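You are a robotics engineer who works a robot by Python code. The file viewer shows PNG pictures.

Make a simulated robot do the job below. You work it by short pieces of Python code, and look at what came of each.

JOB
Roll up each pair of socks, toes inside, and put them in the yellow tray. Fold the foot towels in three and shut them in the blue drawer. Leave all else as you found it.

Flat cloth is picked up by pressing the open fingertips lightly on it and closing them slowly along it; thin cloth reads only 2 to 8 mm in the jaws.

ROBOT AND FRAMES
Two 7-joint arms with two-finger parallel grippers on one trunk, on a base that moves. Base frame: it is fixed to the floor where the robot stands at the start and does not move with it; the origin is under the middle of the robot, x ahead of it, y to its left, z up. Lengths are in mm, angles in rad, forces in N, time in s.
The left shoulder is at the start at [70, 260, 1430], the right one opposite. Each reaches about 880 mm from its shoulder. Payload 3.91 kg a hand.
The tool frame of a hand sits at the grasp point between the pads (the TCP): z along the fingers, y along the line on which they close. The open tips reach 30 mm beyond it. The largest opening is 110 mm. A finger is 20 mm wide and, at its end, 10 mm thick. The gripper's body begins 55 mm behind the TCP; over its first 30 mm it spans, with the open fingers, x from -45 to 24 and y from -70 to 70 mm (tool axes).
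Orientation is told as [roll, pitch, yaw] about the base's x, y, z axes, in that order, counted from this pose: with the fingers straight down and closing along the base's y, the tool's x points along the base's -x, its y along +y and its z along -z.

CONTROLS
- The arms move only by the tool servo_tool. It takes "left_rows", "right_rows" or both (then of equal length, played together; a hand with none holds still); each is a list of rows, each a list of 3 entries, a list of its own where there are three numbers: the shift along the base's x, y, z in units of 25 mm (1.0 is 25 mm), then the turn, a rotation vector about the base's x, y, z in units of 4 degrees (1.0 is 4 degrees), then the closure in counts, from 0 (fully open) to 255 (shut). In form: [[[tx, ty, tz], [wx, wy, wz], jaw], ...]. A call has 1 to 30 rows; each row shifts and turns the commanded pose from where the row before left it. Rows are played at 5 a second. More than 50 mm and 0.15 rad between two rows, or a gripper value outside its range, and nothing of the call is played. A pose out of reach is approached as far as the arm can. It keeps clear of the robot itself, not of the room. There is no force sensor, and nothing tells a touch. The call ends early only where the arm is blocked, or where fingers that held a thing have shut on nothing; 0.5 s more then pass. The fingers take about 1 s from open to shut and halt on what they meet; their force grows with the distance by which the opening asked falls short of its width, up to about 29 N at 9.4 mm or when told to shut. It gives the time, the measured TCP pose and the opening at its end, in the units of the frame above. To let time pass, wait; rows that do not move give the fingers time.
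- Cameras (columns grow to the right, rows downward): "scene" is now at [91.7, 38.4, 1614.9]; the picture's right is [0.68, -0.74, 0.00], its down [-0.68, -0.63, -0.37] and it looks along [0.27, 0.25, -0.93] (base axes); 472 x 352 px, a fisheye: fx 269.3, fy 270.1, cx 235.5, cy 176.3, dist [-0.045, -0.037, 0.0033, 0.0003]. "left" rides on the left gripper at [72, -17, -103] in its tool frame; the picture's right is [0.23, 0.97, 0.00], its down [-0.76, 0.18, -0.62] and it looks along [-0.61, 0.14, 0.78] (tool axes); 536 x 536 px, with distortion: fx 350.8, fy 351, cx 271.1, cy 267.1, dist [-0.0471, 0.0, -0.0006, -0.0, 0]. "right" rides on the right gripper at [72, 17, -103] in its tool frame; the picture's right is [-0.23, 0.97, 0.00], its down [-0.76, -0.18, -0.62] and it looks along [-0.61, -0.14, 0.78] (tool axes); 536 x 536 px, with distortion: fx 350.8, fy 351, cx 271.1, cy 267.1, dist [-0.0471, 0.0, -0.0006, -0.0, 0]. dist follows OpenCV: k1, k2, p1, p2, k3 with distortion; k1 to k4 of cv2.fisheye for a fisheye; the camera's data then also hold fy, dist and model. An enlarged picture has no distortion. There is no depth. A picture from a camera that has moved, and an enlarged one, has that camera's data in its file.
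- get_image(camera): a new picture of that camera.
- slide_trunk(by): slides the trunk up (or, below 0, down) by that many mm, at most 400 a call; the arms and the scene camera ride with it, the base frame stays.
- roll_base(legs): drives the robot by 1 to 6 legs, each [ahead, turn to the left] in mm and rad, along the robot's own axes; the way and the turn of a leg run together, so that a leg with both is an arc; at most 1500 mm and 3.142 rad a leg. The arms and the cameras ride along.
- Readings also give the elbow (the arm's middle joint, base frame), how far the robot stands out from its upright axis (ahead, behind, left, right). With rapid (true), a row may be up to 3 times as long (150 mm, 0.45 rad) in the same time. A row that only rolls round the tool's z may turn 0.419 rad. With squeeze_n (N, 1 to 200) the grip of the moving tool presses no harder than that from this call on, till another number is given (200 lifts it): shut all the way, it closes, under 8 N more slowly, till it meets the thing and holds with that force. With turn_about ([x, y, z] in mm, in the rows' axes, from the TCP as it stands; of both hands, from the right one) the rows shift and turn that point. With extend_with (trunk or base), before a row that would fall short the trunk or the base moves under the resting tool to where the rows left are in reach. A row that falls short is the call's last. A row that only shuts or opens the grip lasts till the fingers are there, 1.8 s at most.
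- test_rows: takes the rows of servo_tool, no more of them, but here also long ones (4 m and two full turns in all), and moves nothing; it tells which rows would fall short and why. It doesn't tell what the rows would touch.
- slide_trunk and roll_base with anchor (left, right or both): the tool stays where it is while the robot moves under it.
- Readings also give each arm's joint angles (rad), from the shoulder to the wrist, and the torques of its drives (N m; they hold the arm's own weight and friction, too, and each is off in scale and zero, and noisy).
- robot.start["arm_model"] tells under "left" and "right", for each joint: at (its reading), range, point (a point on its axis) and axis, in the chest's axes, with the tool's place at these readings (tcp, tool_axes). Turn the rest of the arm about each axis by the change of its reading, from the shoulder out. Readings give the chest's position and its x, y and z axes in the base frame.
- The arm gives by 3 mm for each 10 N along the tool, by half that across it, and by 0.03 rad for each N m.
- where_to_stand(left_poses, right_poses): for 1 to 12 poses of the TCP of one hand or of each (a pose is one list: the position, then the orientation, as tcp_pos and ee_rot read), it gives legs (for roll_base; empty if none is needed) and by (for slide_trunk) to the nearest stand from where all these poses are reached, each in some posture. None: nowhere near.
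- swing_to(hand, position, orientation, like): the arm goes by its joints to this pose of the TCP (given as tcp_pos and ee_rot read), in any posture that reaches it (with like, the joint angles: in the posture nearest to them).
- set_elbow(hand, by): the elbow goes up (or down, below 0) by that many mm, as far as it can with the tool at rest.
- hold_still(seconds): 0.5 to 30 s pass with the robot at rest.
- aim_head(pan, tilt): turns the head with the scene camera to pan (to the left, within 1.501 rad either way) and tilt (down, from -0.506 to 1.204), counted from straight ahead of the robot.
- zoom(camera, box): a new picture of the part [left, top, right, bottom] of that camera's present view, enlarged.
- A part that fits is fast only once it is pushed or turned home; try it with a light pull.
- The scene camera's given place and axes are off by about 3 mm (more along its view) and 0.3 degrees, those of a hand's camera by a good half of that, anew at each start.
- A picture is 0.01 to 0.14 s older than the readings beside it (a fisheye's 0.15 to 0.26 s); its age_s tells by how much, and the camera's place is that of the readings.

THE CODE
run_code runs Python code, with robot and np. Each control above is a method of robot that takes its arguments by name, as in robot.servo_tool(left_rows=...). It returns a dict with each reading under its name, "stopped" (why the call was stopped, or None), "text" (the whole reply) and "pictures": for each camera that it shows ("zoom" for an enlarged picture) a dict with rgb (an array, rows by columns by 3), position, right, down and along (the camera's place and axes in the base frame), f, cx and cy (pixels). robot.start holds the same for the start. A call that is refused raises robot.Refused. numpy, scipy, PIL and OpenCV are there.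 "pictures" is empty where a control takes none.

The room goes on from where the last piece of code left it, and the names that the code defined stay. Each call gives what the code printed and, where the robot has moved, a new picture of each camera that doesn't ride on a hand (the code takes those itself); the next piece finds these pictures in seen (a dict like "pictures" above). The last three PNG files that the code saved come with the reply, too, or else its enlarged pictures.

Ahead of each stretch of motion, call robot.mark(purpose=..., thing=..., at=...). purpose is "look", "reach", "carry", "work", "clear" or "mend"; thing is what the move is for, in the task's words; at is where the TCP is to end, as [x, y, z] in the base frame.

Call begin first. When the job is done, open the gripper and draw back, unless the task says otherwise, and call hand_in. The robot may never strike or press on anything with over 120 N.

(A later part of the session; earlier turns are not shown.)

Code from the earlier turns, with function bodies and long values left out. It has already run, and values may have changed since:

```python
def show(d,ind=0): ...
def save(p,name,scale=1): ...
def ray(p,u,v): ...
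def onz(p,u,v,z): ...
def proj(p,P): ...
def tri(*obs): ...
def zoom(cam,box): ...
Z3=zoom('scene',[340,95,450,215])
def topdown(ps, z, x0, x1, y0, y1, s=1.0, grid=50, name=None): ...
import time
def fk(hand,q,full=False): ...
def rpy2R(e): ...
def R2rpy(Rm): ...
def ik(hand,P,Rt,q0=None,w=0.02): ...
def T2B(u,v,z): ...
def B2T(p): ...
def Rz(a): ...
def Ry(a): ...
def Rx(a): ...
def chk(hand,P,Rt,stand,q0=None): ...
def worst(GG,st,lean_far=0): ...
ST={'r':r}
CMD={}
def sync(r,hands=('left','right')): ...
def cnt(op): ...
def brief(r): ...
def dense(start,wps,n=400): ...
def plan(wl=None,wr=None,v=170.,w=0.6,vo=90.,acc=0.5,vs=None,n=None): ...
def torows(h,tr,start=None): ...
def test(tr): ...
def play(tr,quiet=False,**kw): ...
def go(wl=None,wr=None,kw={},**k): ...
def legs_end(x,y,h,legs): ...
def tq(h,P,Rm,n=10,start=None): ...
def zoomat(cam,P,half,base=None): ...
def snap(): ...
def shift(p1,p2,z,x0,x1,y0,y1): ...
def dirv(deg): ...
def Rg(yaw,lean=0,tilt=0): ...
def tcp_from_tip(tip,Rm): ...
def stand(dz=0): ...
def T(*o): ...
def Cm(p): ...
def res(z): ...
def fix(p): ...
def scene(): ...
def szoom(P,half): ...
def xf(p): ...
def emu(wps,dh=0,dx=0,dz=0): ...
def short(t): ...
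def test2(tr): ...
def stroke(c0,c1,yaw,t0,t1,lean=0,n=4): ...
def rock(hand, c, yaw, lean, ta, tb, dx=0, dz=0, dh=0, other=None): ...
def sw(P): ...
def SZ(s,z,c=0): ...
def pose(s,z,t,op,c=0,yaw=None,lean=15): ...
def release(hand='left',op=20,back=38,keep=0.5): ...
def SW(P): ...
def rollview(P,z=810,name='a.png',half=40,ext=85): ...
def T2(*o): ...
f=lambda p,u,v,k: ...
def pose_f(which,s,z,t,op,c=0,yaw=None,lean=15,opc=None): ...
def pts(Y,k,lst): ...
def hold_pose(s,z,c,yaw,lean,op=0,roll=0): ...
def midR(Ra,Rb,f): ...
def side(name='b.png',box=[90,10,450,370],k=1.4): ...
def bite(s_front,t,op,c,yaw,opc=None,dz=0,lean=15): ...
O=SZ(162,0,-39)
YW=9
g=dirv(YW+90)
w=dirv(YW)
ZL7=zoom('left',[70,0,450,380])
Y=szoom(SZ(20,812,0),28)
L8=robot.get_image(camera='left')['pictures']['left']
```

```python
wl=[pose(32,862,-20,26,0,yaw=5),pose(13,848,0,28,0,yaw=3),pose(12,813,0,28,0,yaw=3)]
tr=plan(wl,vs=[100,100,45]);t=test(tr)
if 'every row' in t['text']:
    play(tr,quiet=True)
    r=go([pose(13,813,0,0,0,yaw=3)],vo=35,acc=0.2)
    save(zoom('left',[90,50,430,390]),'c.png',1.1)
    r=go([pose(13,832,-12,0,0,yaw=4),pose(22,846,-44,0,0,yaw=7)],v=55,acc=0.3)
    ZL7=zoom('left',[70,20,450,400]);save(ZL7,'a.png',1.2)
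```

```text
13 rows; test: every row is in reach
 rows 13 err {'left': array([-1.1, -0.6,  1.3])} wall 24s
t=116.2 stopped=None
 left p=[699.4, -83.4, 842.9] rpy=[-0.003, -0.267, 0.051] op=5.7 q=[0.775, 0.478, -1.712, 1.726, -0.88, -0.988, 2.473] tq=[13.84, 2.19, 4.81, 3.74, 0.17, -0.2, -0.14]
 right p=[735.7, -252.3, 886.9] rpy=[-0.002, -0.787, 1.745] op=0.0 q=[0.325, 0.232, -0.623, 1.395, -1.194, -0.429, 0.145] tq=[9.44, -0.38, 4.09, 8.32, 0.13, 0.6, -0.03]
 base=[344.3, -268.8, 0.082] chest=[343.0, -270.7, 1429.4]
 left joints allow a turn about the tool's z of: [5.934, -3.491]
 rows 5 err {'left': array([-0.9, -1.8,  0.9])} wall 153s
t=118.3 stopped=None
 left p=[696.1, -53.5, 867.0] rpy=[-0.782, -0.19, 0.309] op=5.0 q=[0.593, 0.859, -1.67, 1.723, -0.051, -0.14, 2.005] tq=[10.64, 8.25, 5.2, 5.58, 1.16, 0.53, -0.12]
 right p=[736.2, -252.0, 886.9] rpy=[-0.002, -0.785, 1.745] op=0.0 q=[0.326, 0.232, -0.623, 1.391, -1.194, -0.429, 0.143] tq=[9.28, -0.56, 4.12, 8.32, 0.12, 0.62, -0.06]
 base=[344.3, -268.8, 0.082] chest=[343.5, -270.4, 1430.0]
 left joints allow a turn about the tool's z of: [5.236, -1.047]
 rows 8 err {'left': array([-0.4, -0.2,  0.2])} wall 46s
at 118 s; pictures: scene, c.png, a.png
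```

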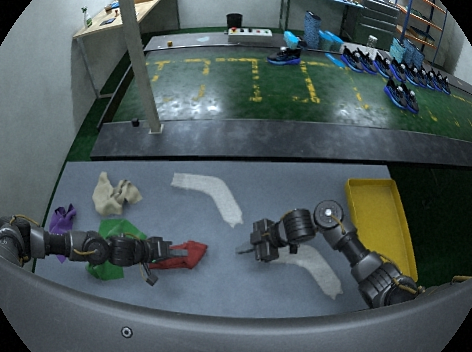

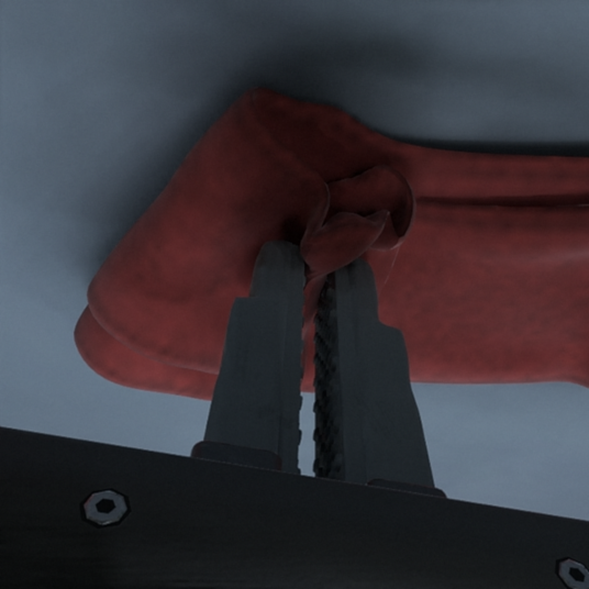

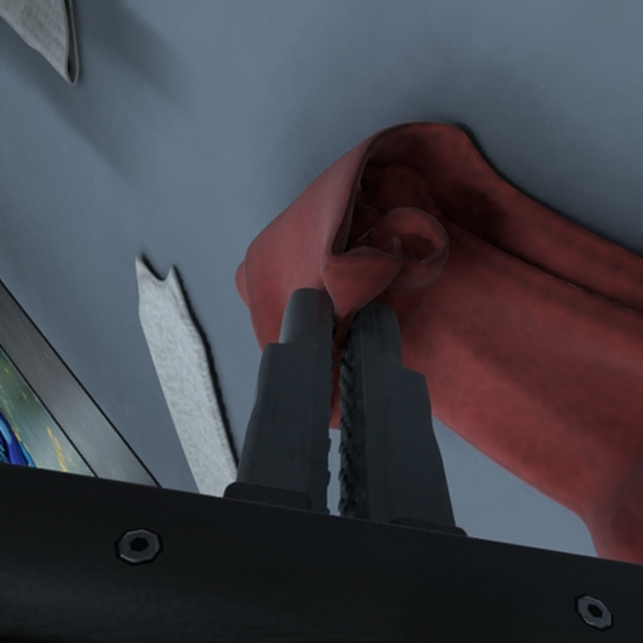

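```python
r=go([pose(26,828,-44,0,0,yaw=8),pose(46,821,-44,0,-1,yaw=9)],v=35,acc=0.3)
ZL7=zoom('left',[70,20,450,400]);save(ZL7,'a.png',1.2);Y=szoom(SZ(20,812,0),28);save(Y,'c.png',1.2)
```

```text
t=123.2 stopped=None
 left p=[690.6, -30.9, 841.6] rpy=[-0.782, -0.188, 0.34] op=5.0 q=[0.557, 0.859, -1.689, 1.634, 0.012, -0.066, 1.997] tq=[10.07, 8.56, 5.11, 4.72, 0.93, 0.5, -0.07]
 right p=[736.1, -252.0, 886.9] rpy=[-0.002, -0.785, 1.745] op=0.0 q=[0.326, 0.232, -0.623, 1.393, -1.194, -0.429, 0.145] tq=[9.41, -0.52, 4.0, 8.27, 0.12, 0.59, -0.04]
 base=[344.3, -268.8, 0.082] chest=[343.3, -270.4, 1429.6]
 left joints allow a turn about the tool's z of: [5.236, -1.222]
 rows 8 err {'left': array([-0.5, -0.8, -0.2])} wall 103s
at 123 s; pictures: scene, a.png, c.png
```

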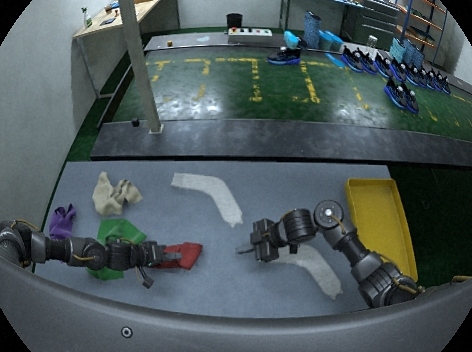

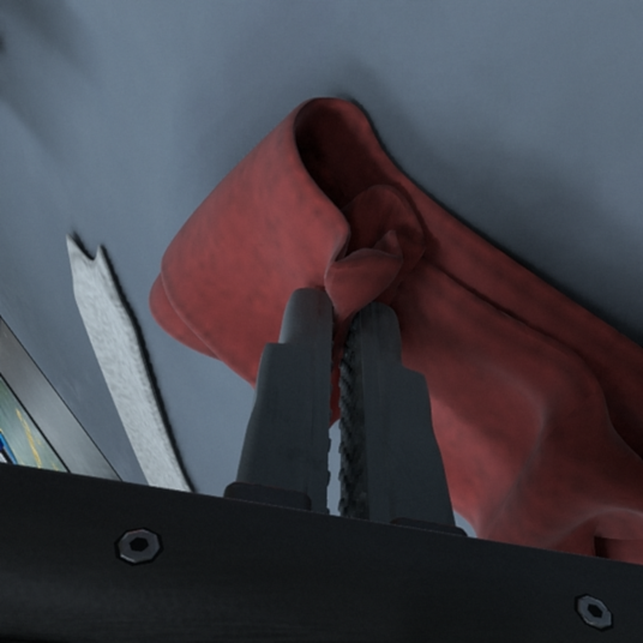

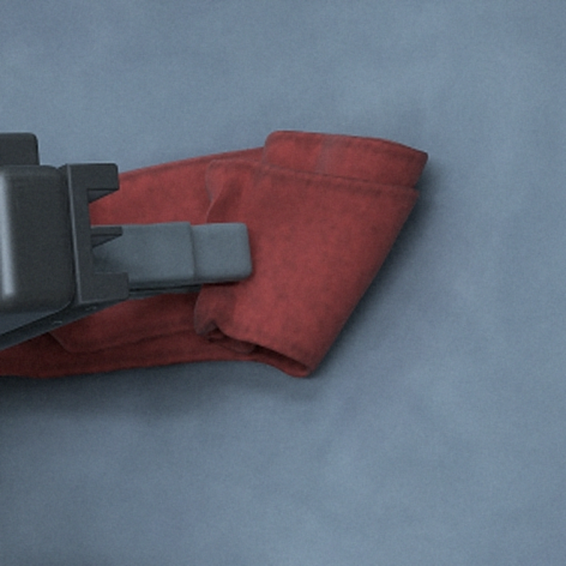

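```python
r=go(release(op=14,back=32),vs=[30,45],vo=25,acc=0.3)
ZL7=zoom('left',[70,0,450,380]);save(ZL7,'a.png',1.3);Y=szoom(SZ(30,812,0),28);save(Y,'c.png',1.4)
```

```text
t=125.2 stopped=None
 left p=[680.1, -13.5, 866.7] rpy=[-0.782, -0.188, 0.34] op=14.1 q=[0.564, 0.942, -1.679, 1.733, -0.003, -0.082, 1.993] tq=[9.4, 9.33, 4.72, 4.99, 1.02, 0.59, -0.15]
 right p=[736.1, -251.9, 886.9] rpy=[-0.002, -0.785, 1.745] op=0.0 q=[0.326, 0.232, -0.623, 1.393, -1.194, -0.429, 0.145] tq=[9.15, -0.55, 4.17, 8.35, 0.12, 0.58, -0.02]
 base=[344.3, -268.8, 0.082] chest=[343.3, -270.2, 1429.5]
 left joints allow a turn about the tool's z of: [5.236, -1.047]
 rows 8 err {'left': array([ 0. , -0.1, -0.5])} wall 34s
at 125 s; pictures: scene, a.png, c.png
```

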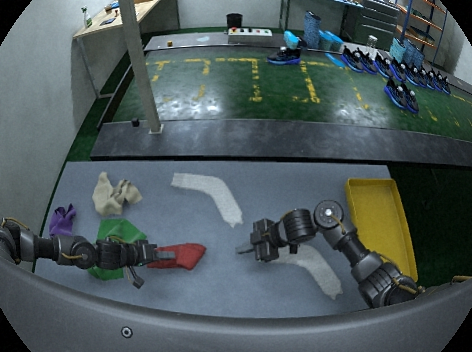

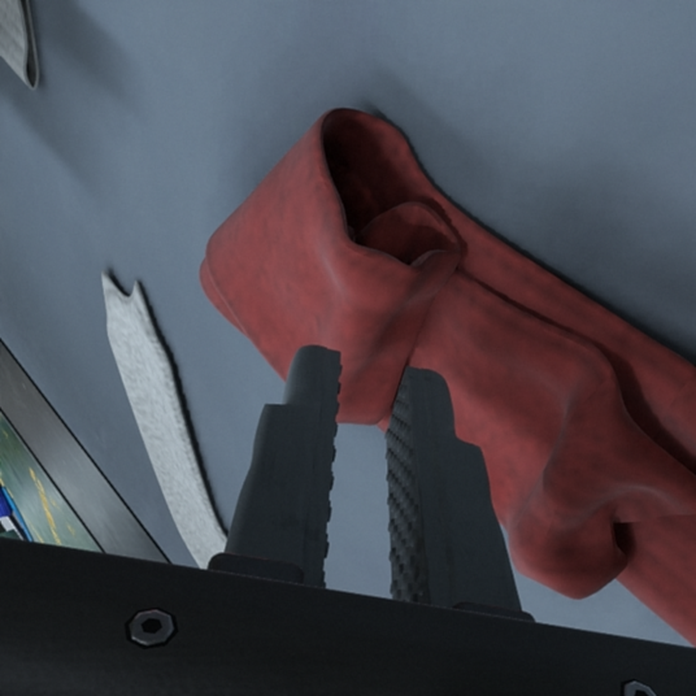

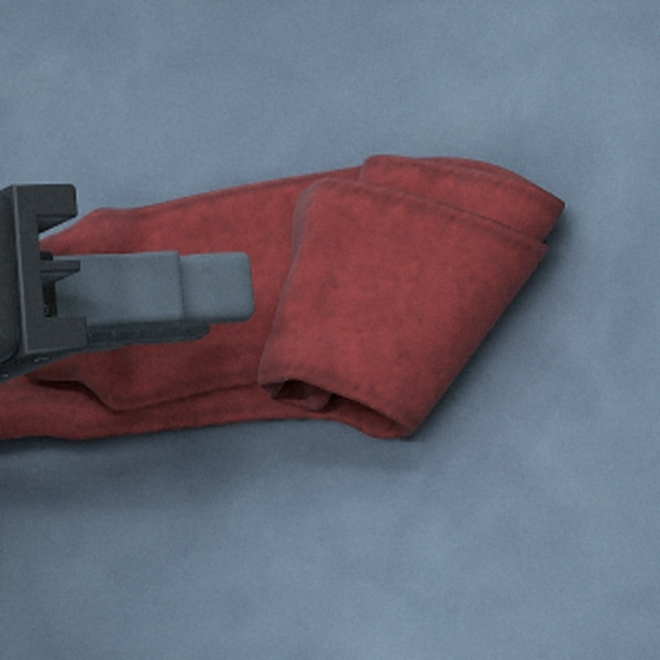

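```python
pts(Y,1.4,[('rear in',(412,432),810),('rear out lower',(548,245),812),('rear out upper',(565,205),810),('front in',(260,383),822),('front out',(305,190),820)])
A_=onz(Y,412/1.4,432/1.4,810);B_=onz(Y,548/1.4,245/1.4,812);M_=A_+(B_-A_)*0.62;print(SW(M_),np.degrees(np.arctan2(*(B_-A_)[[1,0]])))
Oleg=O.copy();gleg=g.copy();wleg=w.copy()
O=M_*[1,1,0];YW=-25;g=dirv(YW+90);w=dirv(YW)
wl=[pose(60,872,-20,30,-12,yaw=-5),pose_f(1,26,850,7,36,0),bite(27,7,36,0,None)]
tr=plan(wl,vs=[110,110,45]);t=test(tr)
if 'every row' in t['text']:
    play(tr,quiet=True)
    save(zoom('left',[90,50,430,390]),'c.png',1.1)
    r=go([bite(27,12,22,0,None),bite(27,20,12,0,None),bite(27,22,8,0,None,opc=0)],vo=30,acc=0.2)
    ZL7=zoom('left',[90,50,430,390]);save(ZL7,'a.png',1.2);ZR7=side(k=1.1)
```

```text
rear in [  6.  -43.2 810. ]; rear out lower [-35.8  16.6 812. ]; rear out upper [-40.8  31.1 810. ]; front in [ 54.3 -29.9 822. ]; front out [ 46.5  34.9 820. ]; 
[-19.9  -6.1 811.2] -25.899017348191357
17 rows; test: every row is in reach
 rows 17 err {'left': array([-0.1, -1. ,  2.8])} wall 24s
t=130.9 stopped=None
 left p=[704.6, -102.1, 835.2] rpy=[0.401, -0.241, -0.541] op=7.8 q=[0.796, 0.237, -1.831, 1.571, -1.216, -1.206, 2.353] tq=[12.69, -0.89, 4.22, 2.9, 0.0, 0.04, -0.08]
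 right p=[735.6, -252.3, 887.1] rpy=[-0.004, -0.787, 1.745] op=0.0 q=[0.326, 0.232, -0.623, 1.391, -1.194, -0.429, 0.143] tq=[9.23, -0.52, 4.13, 8.21, 0.11, 0.58, -0.03]
 base=[344.3, -268.8, 0.082] chest=[342.5, -271.0, 1430.0]
 left joints allow a turn about the tool's z of: [5.934, -4.014]
 rows 7 err {'left': array([-0.8, -1.9,  1.2])} wall 49s
at 131 s; pictures: scene, c.png, a.png, b.png
```

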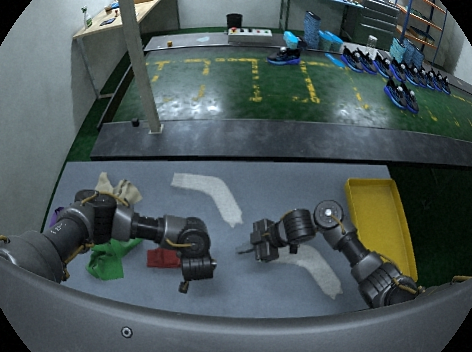

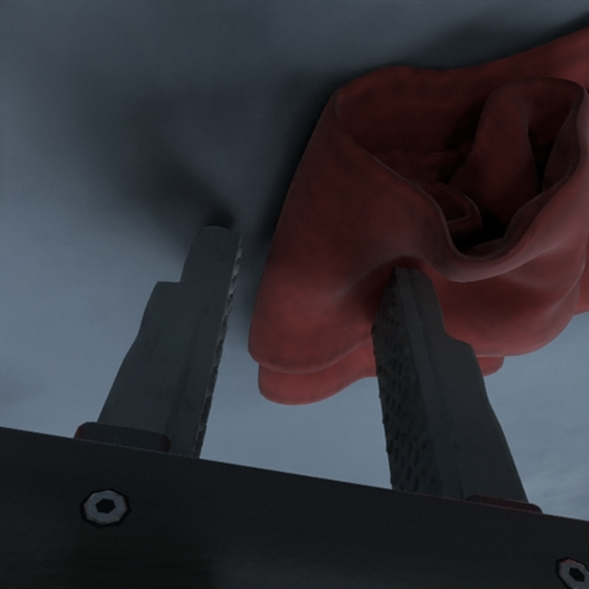

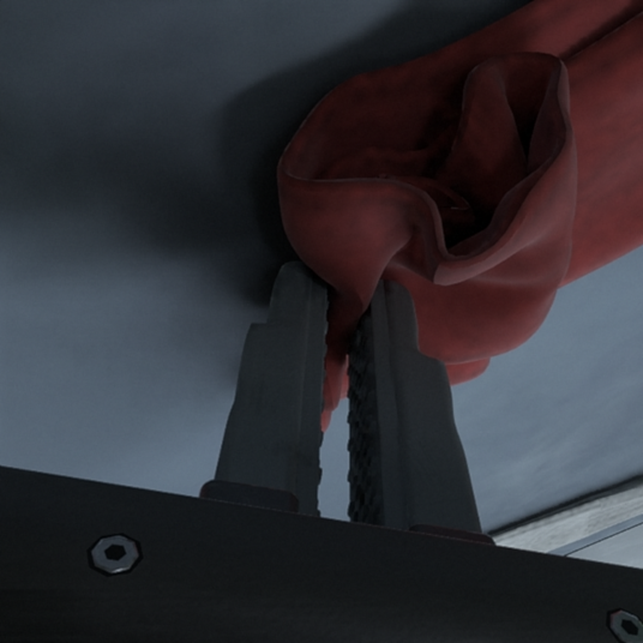

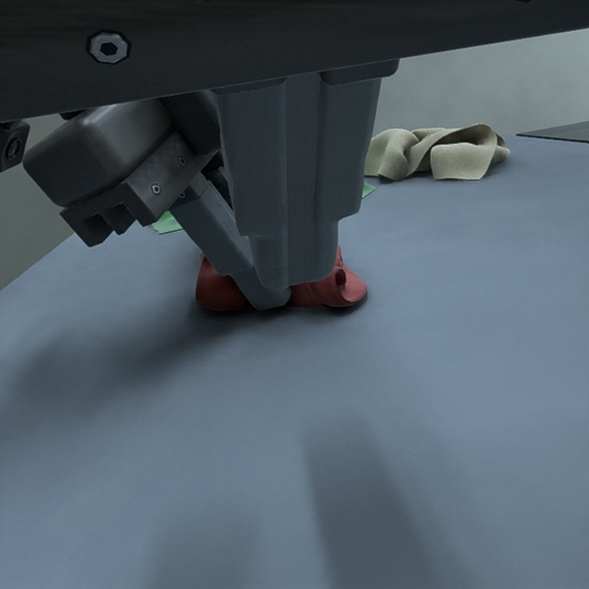

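```python
O=Oleg;YW=9;g=gleg;w=wleg;print(SW(CMD['left'][0]+30*CMD['left'][1][:,2]))
tr=plan([pose(7,836,12,0,7,yaw=-20),pose(30,858,-8,0,8,yaw=-9),pose(60,861,-28,0,8,yaw=4)],v=65,acc=0.3);t=test(tr)
play(tr,quiet=True)
ZL7=zoom('left',[70,20,450,400]);save(ZL7,'a.png',1.2);ZR7=side(k=1.1)
```

```text
[ -0.6   6.9 807.1]
11 rows; test: every row is in reach
 rows 11 err {'left': array([-0.2, -0.6,  0.5])} wall 68s
at 134 s; pictures: scene, a.png, b.png
```

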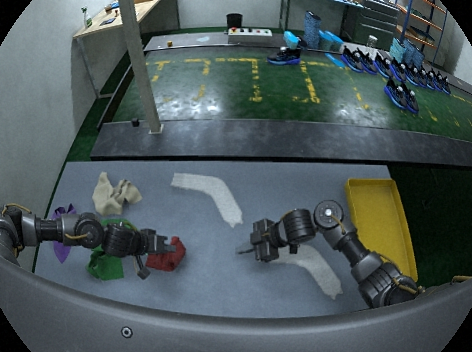

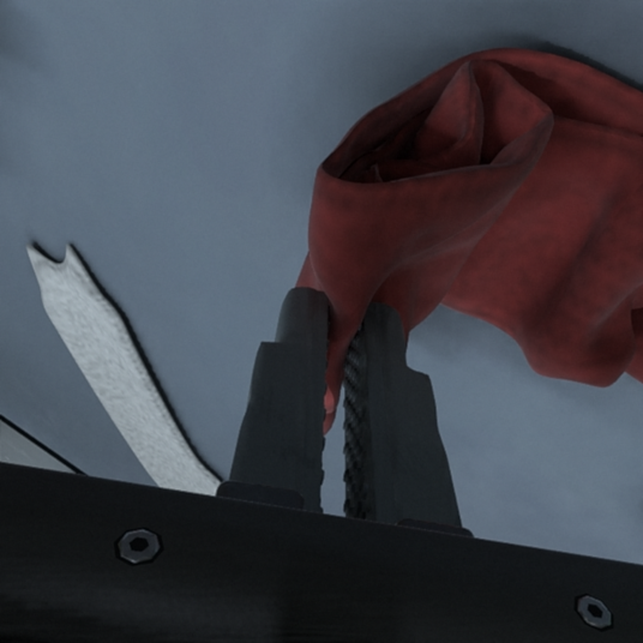

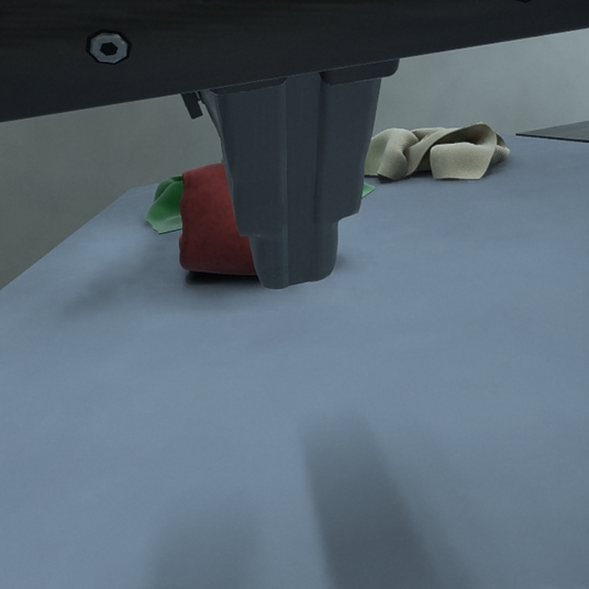

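```python
tr=plan([pose(86,851,-40,0,8,yaw=14),pose(103,833,-44,0,8,yaw=19)],v=55,acc=0.3);t=test(tr)
play(tr,quiet=True)
save(zoom('left',[70,20,450,400]),'b.png',1.1)
r=go(release(op=18,back=36),vs=[30,45],vo=25,acc=0.3)
ZL7=zoom('left',[70,0,450,380]);save(ZL7,'a.png',1.3);Y=szoom(SZ(90,812,0),26);save(Y,'c.png',1.4)
```

```text
7 rows; test: every row is in reach
 rows 7 err {'left': array([-0.2,  0.1,  0.3])} wall 55s
t=143.2 stopped=None
 left p=[672.0, 41.5, 883.0] rpy=[-0.785, -0.19, 0.515] op=18.1 q=[0.445, 1.068, -1.573, 1.791, 0.08, -0.094, 2.039] tq=[7.95, 11.02, 4.85, 4.39, 1.24, 0.66, -0.15]
 right p=[736.1, -251.9, 886.9] rpy=[-0.002, -0.785, 1.745] op=0.0 q=[0.326, 0.232, -0.623, 1.395, -1.194, -0.429, 0.145] tq=[9.18, -0.33, 4.04, 8.49, 0.09, 0.6, -0.03]
 base=[344.3, -268.8, 0.082] chest=[343.3, -270.3, 1429.4]
 left joints allow a turn about the tool's z of: [5.236, -1.047]
 rows 10 err {'left': array([-0.6,  0. ,  0.3])} wall 170s
at 143 s; pictures: scene, b.png, a.png, c.png
```

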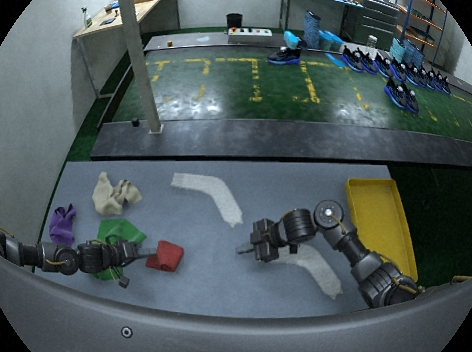

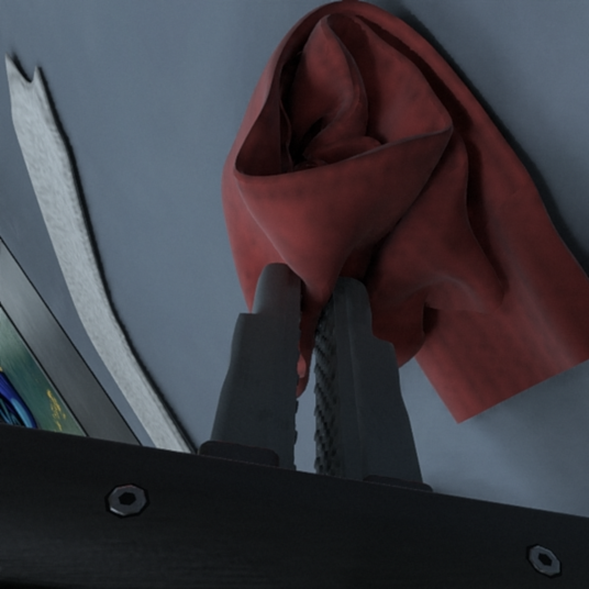

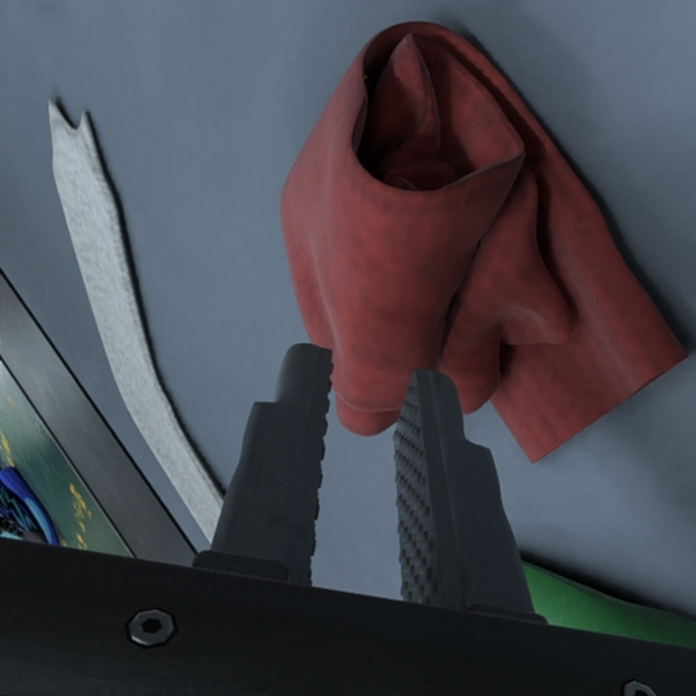

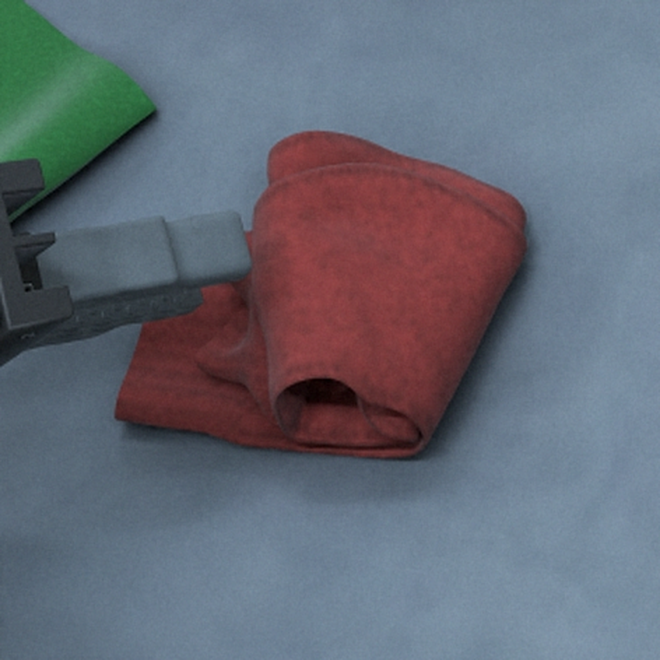

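```python
pts(Y,1.4,[('rear in',(425,452),810),('rear out',(527,230),812),('front in',(272,410),822),('front out',(255,205),830),('cuff in',(116,418),806),('upper out',(310,132),835),('upper cuff',(197,358),812)])
print(SW(tri(f(Y,330,377,1.4),f(ZL7,400,191,1.3))[0]),SW(tri(f(Y,116,418,1.4),f(ZL7,688,356,1.3))[0]))
YT=szoom([850,-760,830],72);save(YT,'a.png',1.6)
```

```text
rear in [ 60.2 -51.5 810. ]; rear out [ 33.5  19.8 812. ]; front in [108.  -40.4 822. ]; front out [121.3  24.3 830. ]; cuff in [163.1 -37.2 806. ]; upper out [105.1  47.2 835. ]; upper cuff [138.  -20.3 812. ]; 
[ 88.6 -32.1 835.2] [162.9 -37.3 807.4]
at 143 s; pictures: a.png
```

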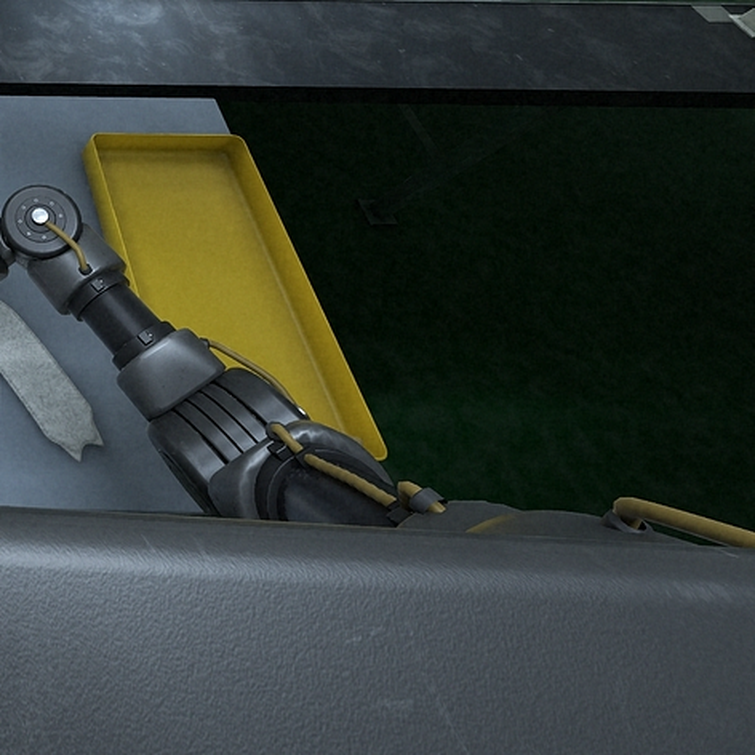

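```python
Z3f=fix(Z3)
for nm,a_,b_ in[('far-left',(191,325),(93,136)),('far-right',(414,317),(241,137)),('near-right',(696,698),(384,458))]:
    X,e=tri(f(Z3f,*a_,2),f(YT,*b_,1.6));print(nm,X,B2T(X),e)
print('near-left',B2T(onz(Z3f,412/2,713/2,853)))
cR=SZ(80,0,-5);print(cR)
O=cR.copy();YW=0;g=dirv(90);w=dirv(0)
def poseR(s,z,t,op,c=0,yaw=None,lean=0,flip=False,which=0,opc=None):
    Rm=Rg(YW if yaw is None else yaw,lean,t);tip=SZ(s,z,c)-which*Rm[:,1]*op/2
    if flip: Rm=Rm@Rz(np.pi)
    return (tcp_from_tip(tip,Rm),Rm,op if opc is None else opc)
wl=[(np.array([700,130,930.]),Rg(15,15,-20),40),(np.array([760,200,960.]),Rg(15,25,0),47),(np.array([760,200,960.]),Rg(15,25,0),47),(np.array([760,200,960.]),Rg(15,25,0),47)]
for lean,flip in[(0,False),(15,False),(-15,False),(0,True)]:
    p2=poseR(-10,880,18,85,lean=lean,flip=flip)
    wr=[(np.array([720,-170,915.]),midR(CMD['right'][1],p2[1],.5),50),p2,poseR(-45,805,15,85,which=-1,lean=lean,flip=flip),poseR(0,812,30,15,lean=lean,flip=flip)]
    print(lean,flip,test2(plan(wl,wr)))
```

```text
far-left [1047.04 -609.21  858.75] [ 968.04 -728.23  858.75] [0.6, 0.6]
far-right [1084.17 -837.77  846.29] [ 978.01 -959.58  846.29] [0.7, 0.7]
near-right [ 649.66 -879.14  851.42] [ 541.64 -949.5   851.42] [1.0, 1.0]
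near-left [ 541.83 -728.19  853.  ]
[692.65 -15.83   0.  ]
0 False row 17, 18, 19 (row 17: the arm would meet the robot's body; short by 9.0 mm and 0.087 rad; the last pose is in reach with the tru
15 False row 16, 17, 18 (row 16: the arm would meet the robot's body; short by 9.0 mm and 0.105 rad; the last pose is in reach with the tru
-15 False row 16, 18, 19 (row 16: the arm would meet the robot's body; short by 14.0 mm and 0.122 rad; the last pose is in reach with the tr
0 True row 14, 15, 16 (row 14: the arm would meet the robot's body; short by 11.0 mm and 0.105 rad; another posture of the arm reaches th
at 143 s; pictures: scene
```

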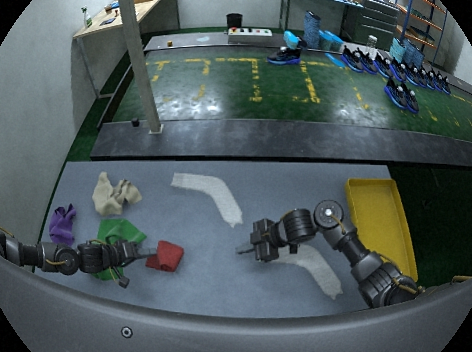

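```python
for dz in(0,-80):
  for t1,lean in[(20,0),(25,0),(25,15),(30,10)]:
    p2=poseR(-15,880,t1+5,85,lean=lean)
    wr=[(np.array([720,-170,915.]),midR(CMD['right'][1],p2[1],.5),50),p2,poseR(-47,806,t1,85,which=-1,lean=lean),poseR(0,812,35,15,lean=lean)]
    print(dz,t1,lean,test2(plan(emu(wl,0,0,dz),emu(wr,0,0,dz))))
```

```text
0 20 0 row 18 (row 18: the arm would meet the robot's body; short by 28.0 mm and 0.017 rad; another posture of the arm reaches the last p
0 25 0 OK
0 25 15 OK
0 30 10 OK
-80 20 0 OK
-80 25 0 OK
-80 25 15 OK
-80 30 10 OK
at 143 s; pictures: scene
```

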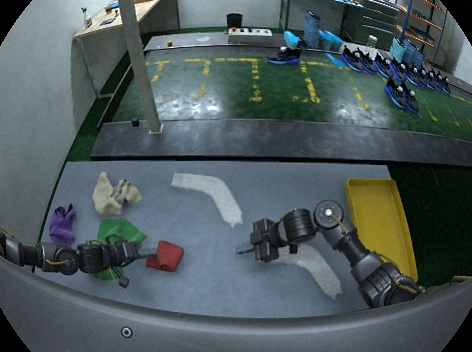

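```python
def tray_pose(u,v,z,t,op,yaw=97,lean=0):
    Rm=Rg(yaw,lean,t);return (tcp_from_tip(T2B(u,v,z),Rm),Rm,op)
wl=[(np.array([760,130,930.]),Rg(15,15,-20),40)]+[(np.array([900,150,930.]),Rg(5,25,0),47)]*7
for dz in(-60,-100,-130):
  for t1,lean in[(12,0),(15,0),(15,15),(15,-10)]:
    p2=poseR(-10,875,t1+8,85,lean=lean)
    wr=[(np.array([720,-170,915.]),midR(CMD['right'][1],p2[1],.5),50),p2,poseR(-47,806,t1,88,which=-1,lean=lean),poseR(20,812,30,15,lean=lean),poseR(0,900,30,15,lean=lean),
        (np.array([830,-400,960.]),Rg(50,0,-5),15),tray_pose(900,-840,910,-35,15),tray_pose(925,-840,826,-40,15)]
    print(dz,t1,lean,test2(plan(emu(wl,0,0,dz),emu(wr,0,0,dz))))
```

```text
-60 12 0 row 9, 10 (row 9: the arm would meet the robot's body; short by 39.0 mm and 0.087 rad; another posture of the arm reaches the last
-60 15 0 row 9, 10 (row 9: the arm would meet the robot's body; short by 20.0 mm and 0.035 rad; another posture of the arm reaches the last
-60 15 15 row 9, 10 (row 9: the arm would meet the robot's body; short by 29.0 mm and 0.052 rad; another posture of the arm reaches the last
-60 15 -10 row 9, 10 (row 9: the arm would meet the robot's body; short by 30.0 mm and 0.07 rad; another posture of the arm reaches the last 
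-100 12 0 row 9, 10 (row 9: the arm would meet the robot's body; short by 41.0 mm and 0.087 rad; another posture of the arm reaches the last
-100 15 0 row 9 (row 9: the arm would meet the robot's body; short by 10.0 mm and 0.017 rad; another posture of the arm reaches the last pos
-100 15 15 row 9, 14 (row 9: the arm would meet the robot's body; short by 28.0 mm and 0.052 rad; another posture of the arm reaches the last
-100 15 -10 row 9 (row 9: the arm would meet the robot's body; short by 25.0 mm and 0.052 rad; another posture of the arm reaches the last pos
-130 12 0 row 9, 10 (row 9: the arm would meet the robot's body; short by 29.0 mm and 0.07 rad; another posture of the arm reaches the last 
-130 15 0 row 9 (row 9: the arm would meet the robot's body; short by 10.0 mm and 0.017 rad; another posture of the arm reaches the last pos
-130 15 15 row 8, 9, 13, 14, 15, 16, 17 (row 8: the arm would meet the robot's body; short by 7.0 mm and 0.052 rad; another posture of the ar
-130 15 -10 row 9 (row 9: the arm would meet the robot's body; short by 14.0 mm and 0.035 rad; another posture of the arm reaches the last pos
at 143 s; pictures: scene
```

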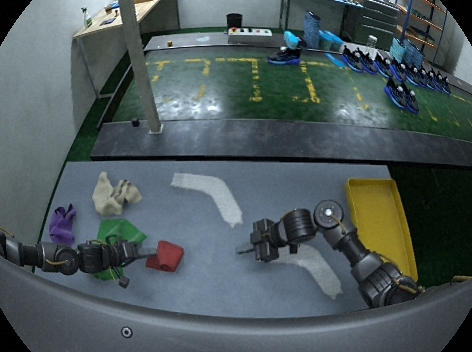

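```python
wl=[pose(45,880,-22,70,-5,yaw=10),pose_f(-1,-47,862,8,92,-3),pose_f(-1,-47,804.5,9,92,-3)]
Rready=Rg(20,10,0)
wr=[(np.array([745,-310,915.]),midR(CMD['right'][1],Rready,.4),35),(np.array([750,-385,935.]),midR(CMD['right'][1],Rready,.85),80),(np.array([750,-400,935.]),Rready,90)]
tr=plan(wl,wr,vs=[130,130,55],w=0.7);t=test(tr)
if 'every row' in t['text']:
    robot.mark(purpose='work',thing='red socks: last turn of the roll',at=list(map(float,pose(-170,822,-44,14)[0])))
    play(tr,quiet=True)
    save(zoom('left',[40,20,480,460]),'c.png',1.1)
    r=go([bite(36,13,60,-3,None,dz=0.7),bite(28,22,30,-3,None,dz=0.7),bite(24,30,14,-3,None,dz=1)],vo=45,acc=0.2)
    ZL7=zoom('left',[70,20,450,400]);save(ZL7,'a.png',1.2)
```

```text
17 rows; test: every row is in reach
 rows 17 err {'left': array([-0.2, -0.8, -0.2]), 'right': array([0.2, 0.2, 0.5])} wall 17s
t=149.5 stopped=None
 left p=[682.4, -12.0, 837.0] rpy=[0.421, -0.241, -0.112] op=19.7 q=[0.85, 0.3, -1.916, 1.585, -1.47, -1.066, 3.011] tq=[14.22, -0.11, 4.45, 3.17, -0.46, -0.09, -0.16]
 right p=[749.6, -399.4, 935.8] rpy=[-0.002, -0.173, 0.347] op=88.2 q=[0.85, 0.49, -1.426, 1.895, -1.452, -0.813, 2.583] tq=[11.46, 1.81, 8.2, 4.55, 0.07, -0.05, -0.05]
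 base=[344.3, -268.8, 0.082] chest=[342.8, -270.0, 1429.7]
 left hand out of reach, approached as far as the arm can: row 9 (row 9: joint 5, 7 at its end (1 is at the shoulder); short by 1.0 mm and 0.087 rad) | left joints allow a turn about the tool's z of: [6.283, 0.0]
 rows 10 err {'left': array([0.5, 0.4, 0.6])} wall 38s
at 150 s; pictures: scene, c.png, a.png
```

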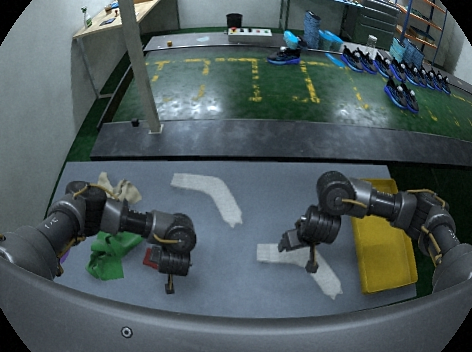

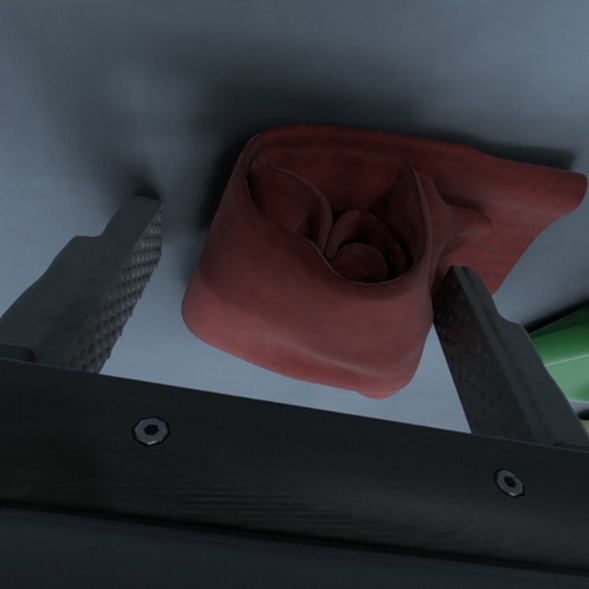

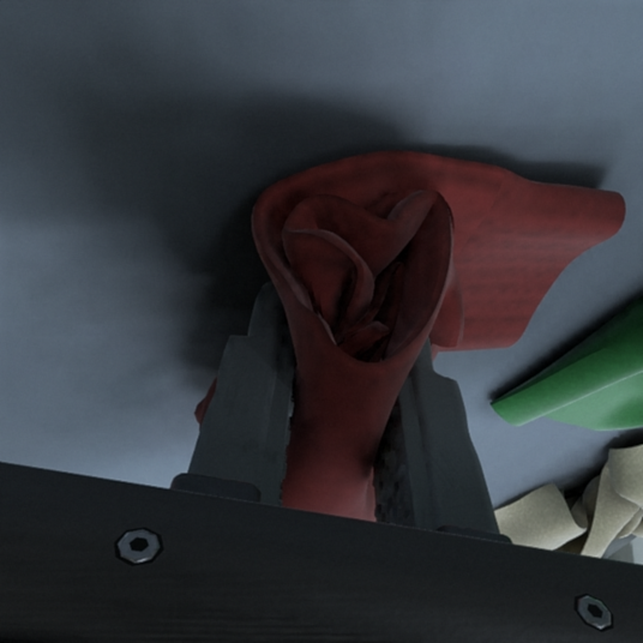

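```python
def play(tr,quiet=False,**kw):
    N=len(next(iter(tr.values())));nc=int(np.ceil(N/30));sz=int(np.ceil(N/nc));t0=time.time()
    for i in range(0,N,sz):
        r=robot.servo_tool(**{h+'_rows':torows(h,x[i:i+sz]) for h,x in tr.items()},**kw);ST['r']=r
        for h,x in tr.items(): CMD[h]=list(x[min(i+sz,N)-1])
        err={h:np.array(r[h+'_tcp_pos'])-CMD[h][0] for h in tr}
        if r['stopped'] or 'out of reach' in r['text'] or max(np.linalg.norm(e) for e in err.values())>12:
            print('!! STOP/short',r['stopped'],err);brief(r);sync(r,tr.keys());raise RuntimeError('stopped')
    print(' t=%.1f rows %d wall %.0fs'%(r['time'],N,time.time()-t0),*['| %s p=%s err=%s op=%s'%(h,r[h+'_tcp_pos'],np.round(e,1),r[h+'_opening'])+('' if quiet else ' q=%s'%np.round(r[h+'_joint angles'],2)) for h,e in err.items()])
    return r
def go(wl=None,wr=None,kw={},**k):
    tr=plan(wl,wr,**k);s=test2(tr)
    if s!='OK': print('TEST FAILED',s);raise RuntimeError('test failed: '+s)
    return play(tr,**kw)
sync(ST['r'],['left']);CMD['left'][2]=16
r=go([pose(5,822,15,15,-2,yaw=-2),pose(-70,830,-10,15,2,yaw=-4),pose(-150,828,-36,15,6,yaw=-4),pose(-205,823,-44,15,8,yaw=-4)],v=90,acc=0.4)
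ZL7=zoom('left',[40,20,480,460]);save(ZL7,'a.png',1.1);Y=szoom(SZ(-180,812,0),28);save(Y,'c.png',1.2)
```

```text
t=152.8 rows 14 wall 85s | left p=[694.4, -199.9, 843.8] err=[ 0.1  0.3 -0. ] op=17.0 q=[ 0.71  0.52 -1.85  1.59 -0.07 -0.22  2.05]
at 153 s; pictures: scene, a.png, c.png
```

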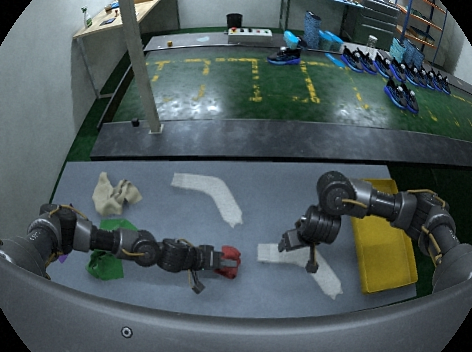

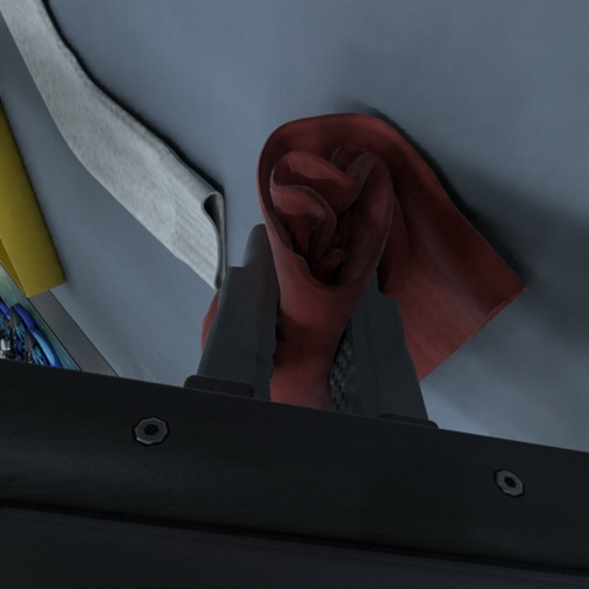

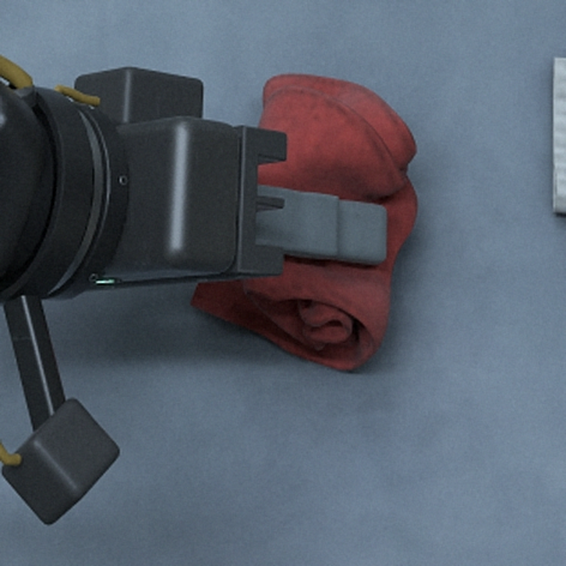

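```python
robot.mark(purpose='clear',thing='red roll',at=[760,-40,930])
wl=release(op=34,back=62)
r=go(wl,vs=[35,60],vo=30,acc=0.3)
ZL7=zoom('left',[70,0,450,380]);save(ZL7,'a.png',1.2);Y=szoom(SZ(-175,812,0),24);save(Y,'c.png',1.3)
```

```text
t=155.7 rows 10 wall 49s | left p=[680.9, -163.8, 893.0] err=[ 0.1 -0.1  0.2] op=33.6 q=[ 0.76  0.66 -1.85  1.81 -0.11 -0.28  2.07]
at 156 s; pictures: scene, a.png, c.png
```

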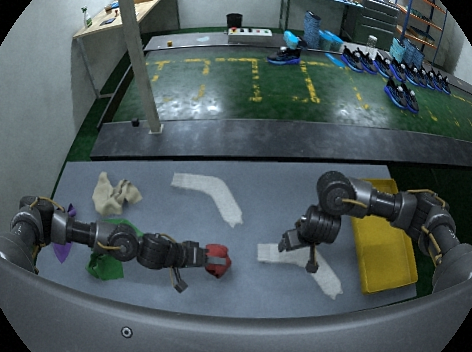

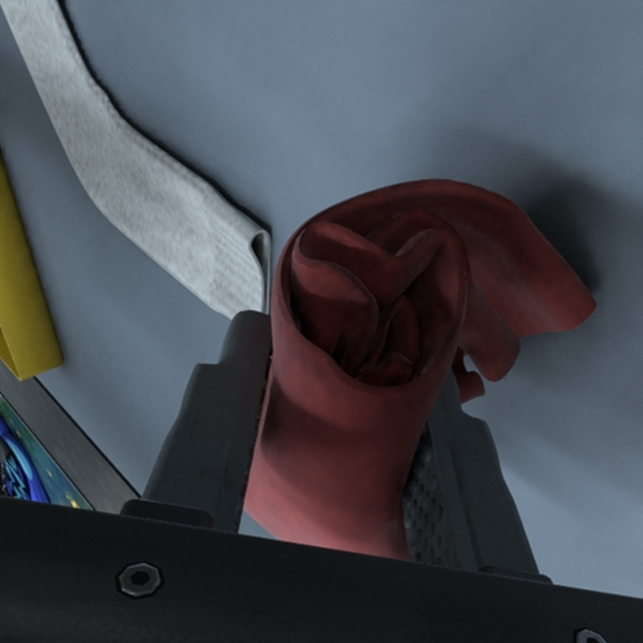

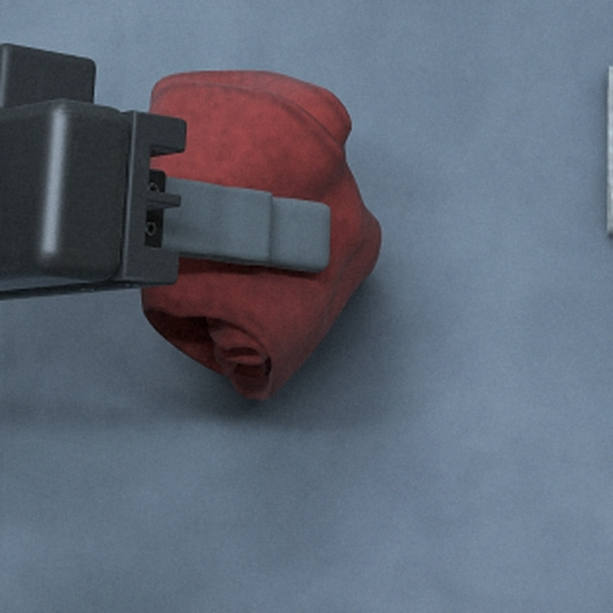

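```python
robot.mark(purpose='mend',thing='red roll (set down, open wider)',at=list(map(float,pose(-200,826,-44,34)[0])))
wl=[pose(-185,838,-44,34,6,yaw=-4),pose_f(1,-200,815,-44,34,8,yaw=-4),pose_f(1,-190,815,-42,66,8,yaw=-4),pose_f(1,-160,817,-38,80,8,yaw=-4),pose_f(1,-125,860,-34,80,0,yaw=-4)]
r=go(wl,vs=[60,45,40,45,80],vo=45,acc=0.3)
ZL7=zoom('left',[40,0,480,440]);save(ZL7,'a.png',1.2);Y=szoom(SZ(-175,812,0),24);save(Y,'c.png',1.3)
```

```text
t=160.0 rows 18 wall 66s | left p=[683.4, -157.5, 905.9] err=[-0.3 -0.3 -0.5] op=80.0 q=[ 0.84  0.64 -1.86  1.91 -0.25 -0.52  2.15]
at 160 s; pictures: scene, a.png, c.png
```

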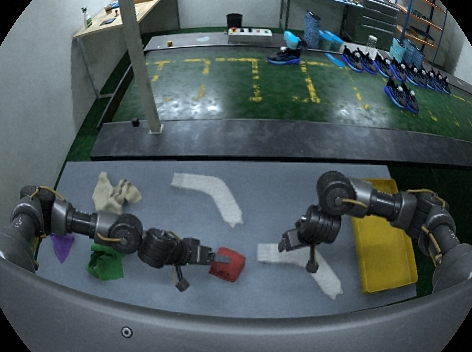

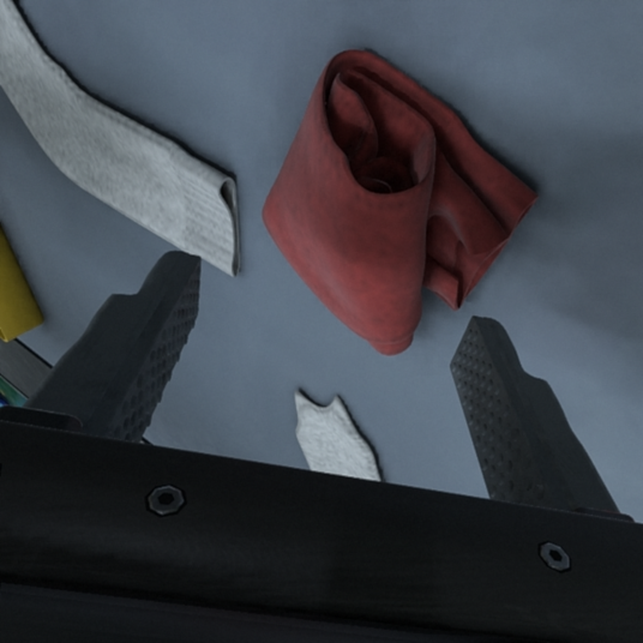

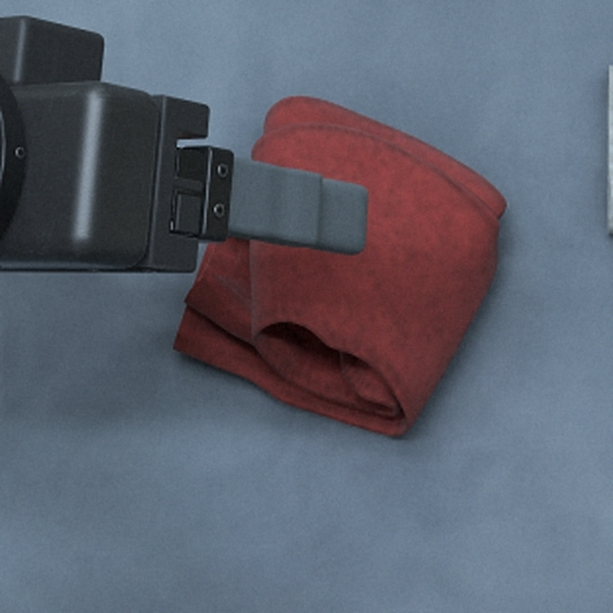

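```python
P_=lambda u,v,z,k=1.3:onz(Y,u/k,v/k,z)
print(P_(402,435,810),P_(507,205,812),P_(252,335,825),P_(258,140,830),P_(174,348,805))
cR=(P_(402,435,810)+P_(500,230,812)+P_(252,335,825)+P_(258,140,830))/4;print(cR)
O=cR*[1,1,0];YW=-10;g=dirv(YW+90);w=dirv(YW)
Lh=(np.array([900,20,935.]),Rg(0,22,0),47)
wl=[(np.array([740,-70,940.]),Rg(-3,18,-20),65),(np.array([860,10,940.]),Rg(0,22,0),47),Lh,Lh]
for ln,fl in[(0,False),(10,False),(15,False)]:
    wr=[(np.array([740,-350,935.]),Rg(10,10,3),95),poseR(-20,885,5,98,lean=ln),poseR(0,865,5,98,lean=ln),poseR(0,809,5,98,lean=ln)]
    wr2=[poseR(0,809,5,32,lean=ln),poseR(0,900,0,32,lean=ln),(np.array([830,-480,950.]),Rg(0,10,-5),32),tray_pose(850,-815,900,-12,32,yaw=7,lean=12),tray_pose(850,-855,813,-15,32,yaw=7,lean=12)]
    print(ln,test2(plan(wl,wr)),test2(plan(wl+[Lh]*5,wr+wr2)))
```

```text
[ 646.88 -231.99  810.  ] [ 728.7  -258.92  812.  ] [ 668.86 -177.33  825.  ] [ 734.32 -168.39  830.  ] [ 665.99 -149.03  805.  ]
[ 692.39 -208.78  819.25]
0 row 6, 7, 8 (row 6: joint 5, 7 at its end (1 is at the shoulder); short by 11.0 mm and 0.035 rad; another posture of the arm reach row 3, 4, 5 (row 3: joint 5, 7 at its end (1 is at the shoulder); short by 9.0 mm and 0.035 rad; another posture of the arm reache
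10 row 6, 7, 8, 9 (row 6: joint 5, 7 at its end (1 is at the shoulder); short by 18.0 mm and 0.052 rad; another posture of the arm re row 3, 4, 5, 6 (row 3: joint 5, 7 at its end (1 is at the shoulder); short by 18.0 mm and 0.052 rad; another posture of the arm re
15 row 6, 7, 8, 9 (row 6: joint 5, 7 at its end (1 is at the shoulder); short by 21.0 mm and 0.052 rad; another posture of the arm re row 3, 4, 5, 6 (row 3: joint 5, 7 at its end (1 is at the shoulder); short by 19.0 mm and 0.052 rad; another posture of the arm re
at 160 s; pictures: scene
```

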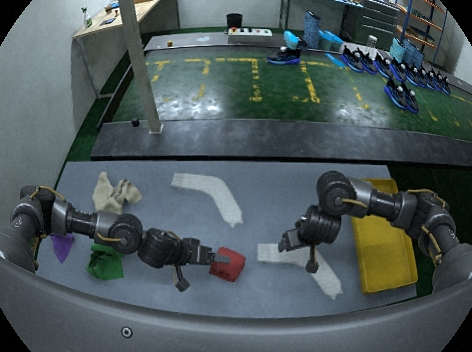

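```python
for t1,t2,ln,yw in[(18,18,0,5),(25,20,0,0),(15,12,-5,-5),(20,15,10,10),(25,15,10,-10)]:
    wr=[(np.array([740,-350,925.]),Rg(yw,ln,t1),95),poseR(-25,880,t2,98,lean=ln),poseR(0,860,t2*.7,98,lean=ln),poseR(0,811,8,98,lean=ln)]
    wr2=[poseR(0,811,8,32,lean=ln),poseR(0,880,12,32,lean=ln),(np.array([830,-480,940.]),Rg(0,15,5),32),tray_pose(850,-815,890,-12,32,yaw=7,lean=15),tray_pose(850,-855,813,-15,32,yaw=7,lean=15)]
    print(t1,t2,ln,test2(plan(wl,wr)),'//',test2(plan(wl+[Lh]*5,wr+wr2)))
```

```text
18 18 0 OK // OK
25 20 0 OK // OK
15 12 -5 OK // OK
20 15 10 OK // OK
25 15 10 OK // OK
at 160 s; pictures: scene
```

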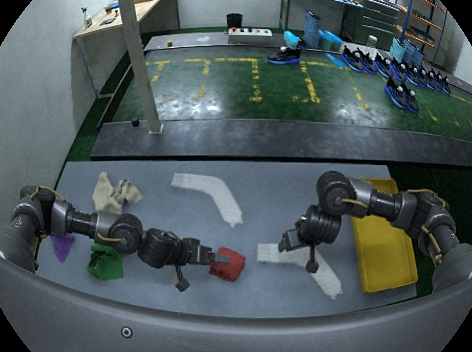

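```python
ln=0
wr=[(np.array([740,-350,925.]),Rg(5,0,18),95),poseR(-25,885,18,98),poseR(0,862,12,98),poseR(0,810,8,98)]
robot.mark(purpose='reach',thing='red sock roll',at=list(map(float,wr[-1][0])))
r=go(wl,wr,vs=[150,150,110,60])
save(zoom('right',[40,0,480,440]),'a.png',1.0)
r=go(None,[poseR(0,806,8,30)],vo=55,acc=0.2)
robot.mark(purpose='carry',thing='red sock roll to the yellow tray',at=list(map(float,tray_pose(860,-850,813,-15,30)[0])))
r=go(None,[poseR(0,880,12,30)],v=110,acc=0.3)
save(zoom('right',[40,0,480,440]),'b.png',1.1)
```

```text
t=164.1 rows 18 wall 14s | left p=[899.7, 20.5, 934.7] err=[-0.3  0.5 -0.3] op=47.0 q=[ 1.22  0.56 -1.89  1.48 -0.74 -0.51  2.28] | right p=[691.7, -213.1, 839.6] err=[ 0.  -0.2 -0.1] op=98.3 q=[ 0.65  0.05 -1.41  1.33 -1.14 -0.86  2.75]
 t=167.9 rows 8 wall 61s | right p=[691.3, -213.4, 835.9] err=[-0.4 -0.5  0.2] op=30.4 q=[ 0.63  0.05 -1.39  1.32 -1.13 -0.87  2.72]
 t=169.4 rows 5 wall 31s | right p=[691.1, -215.3, 909.6] err=[-0.2 -0.4  0.3] op=30.0 q=[ 0.66  0.08 -1.27  1.57 -1.44 -0.9   3.01]
at 169 s; pictures: scene, a.png, b.png
```

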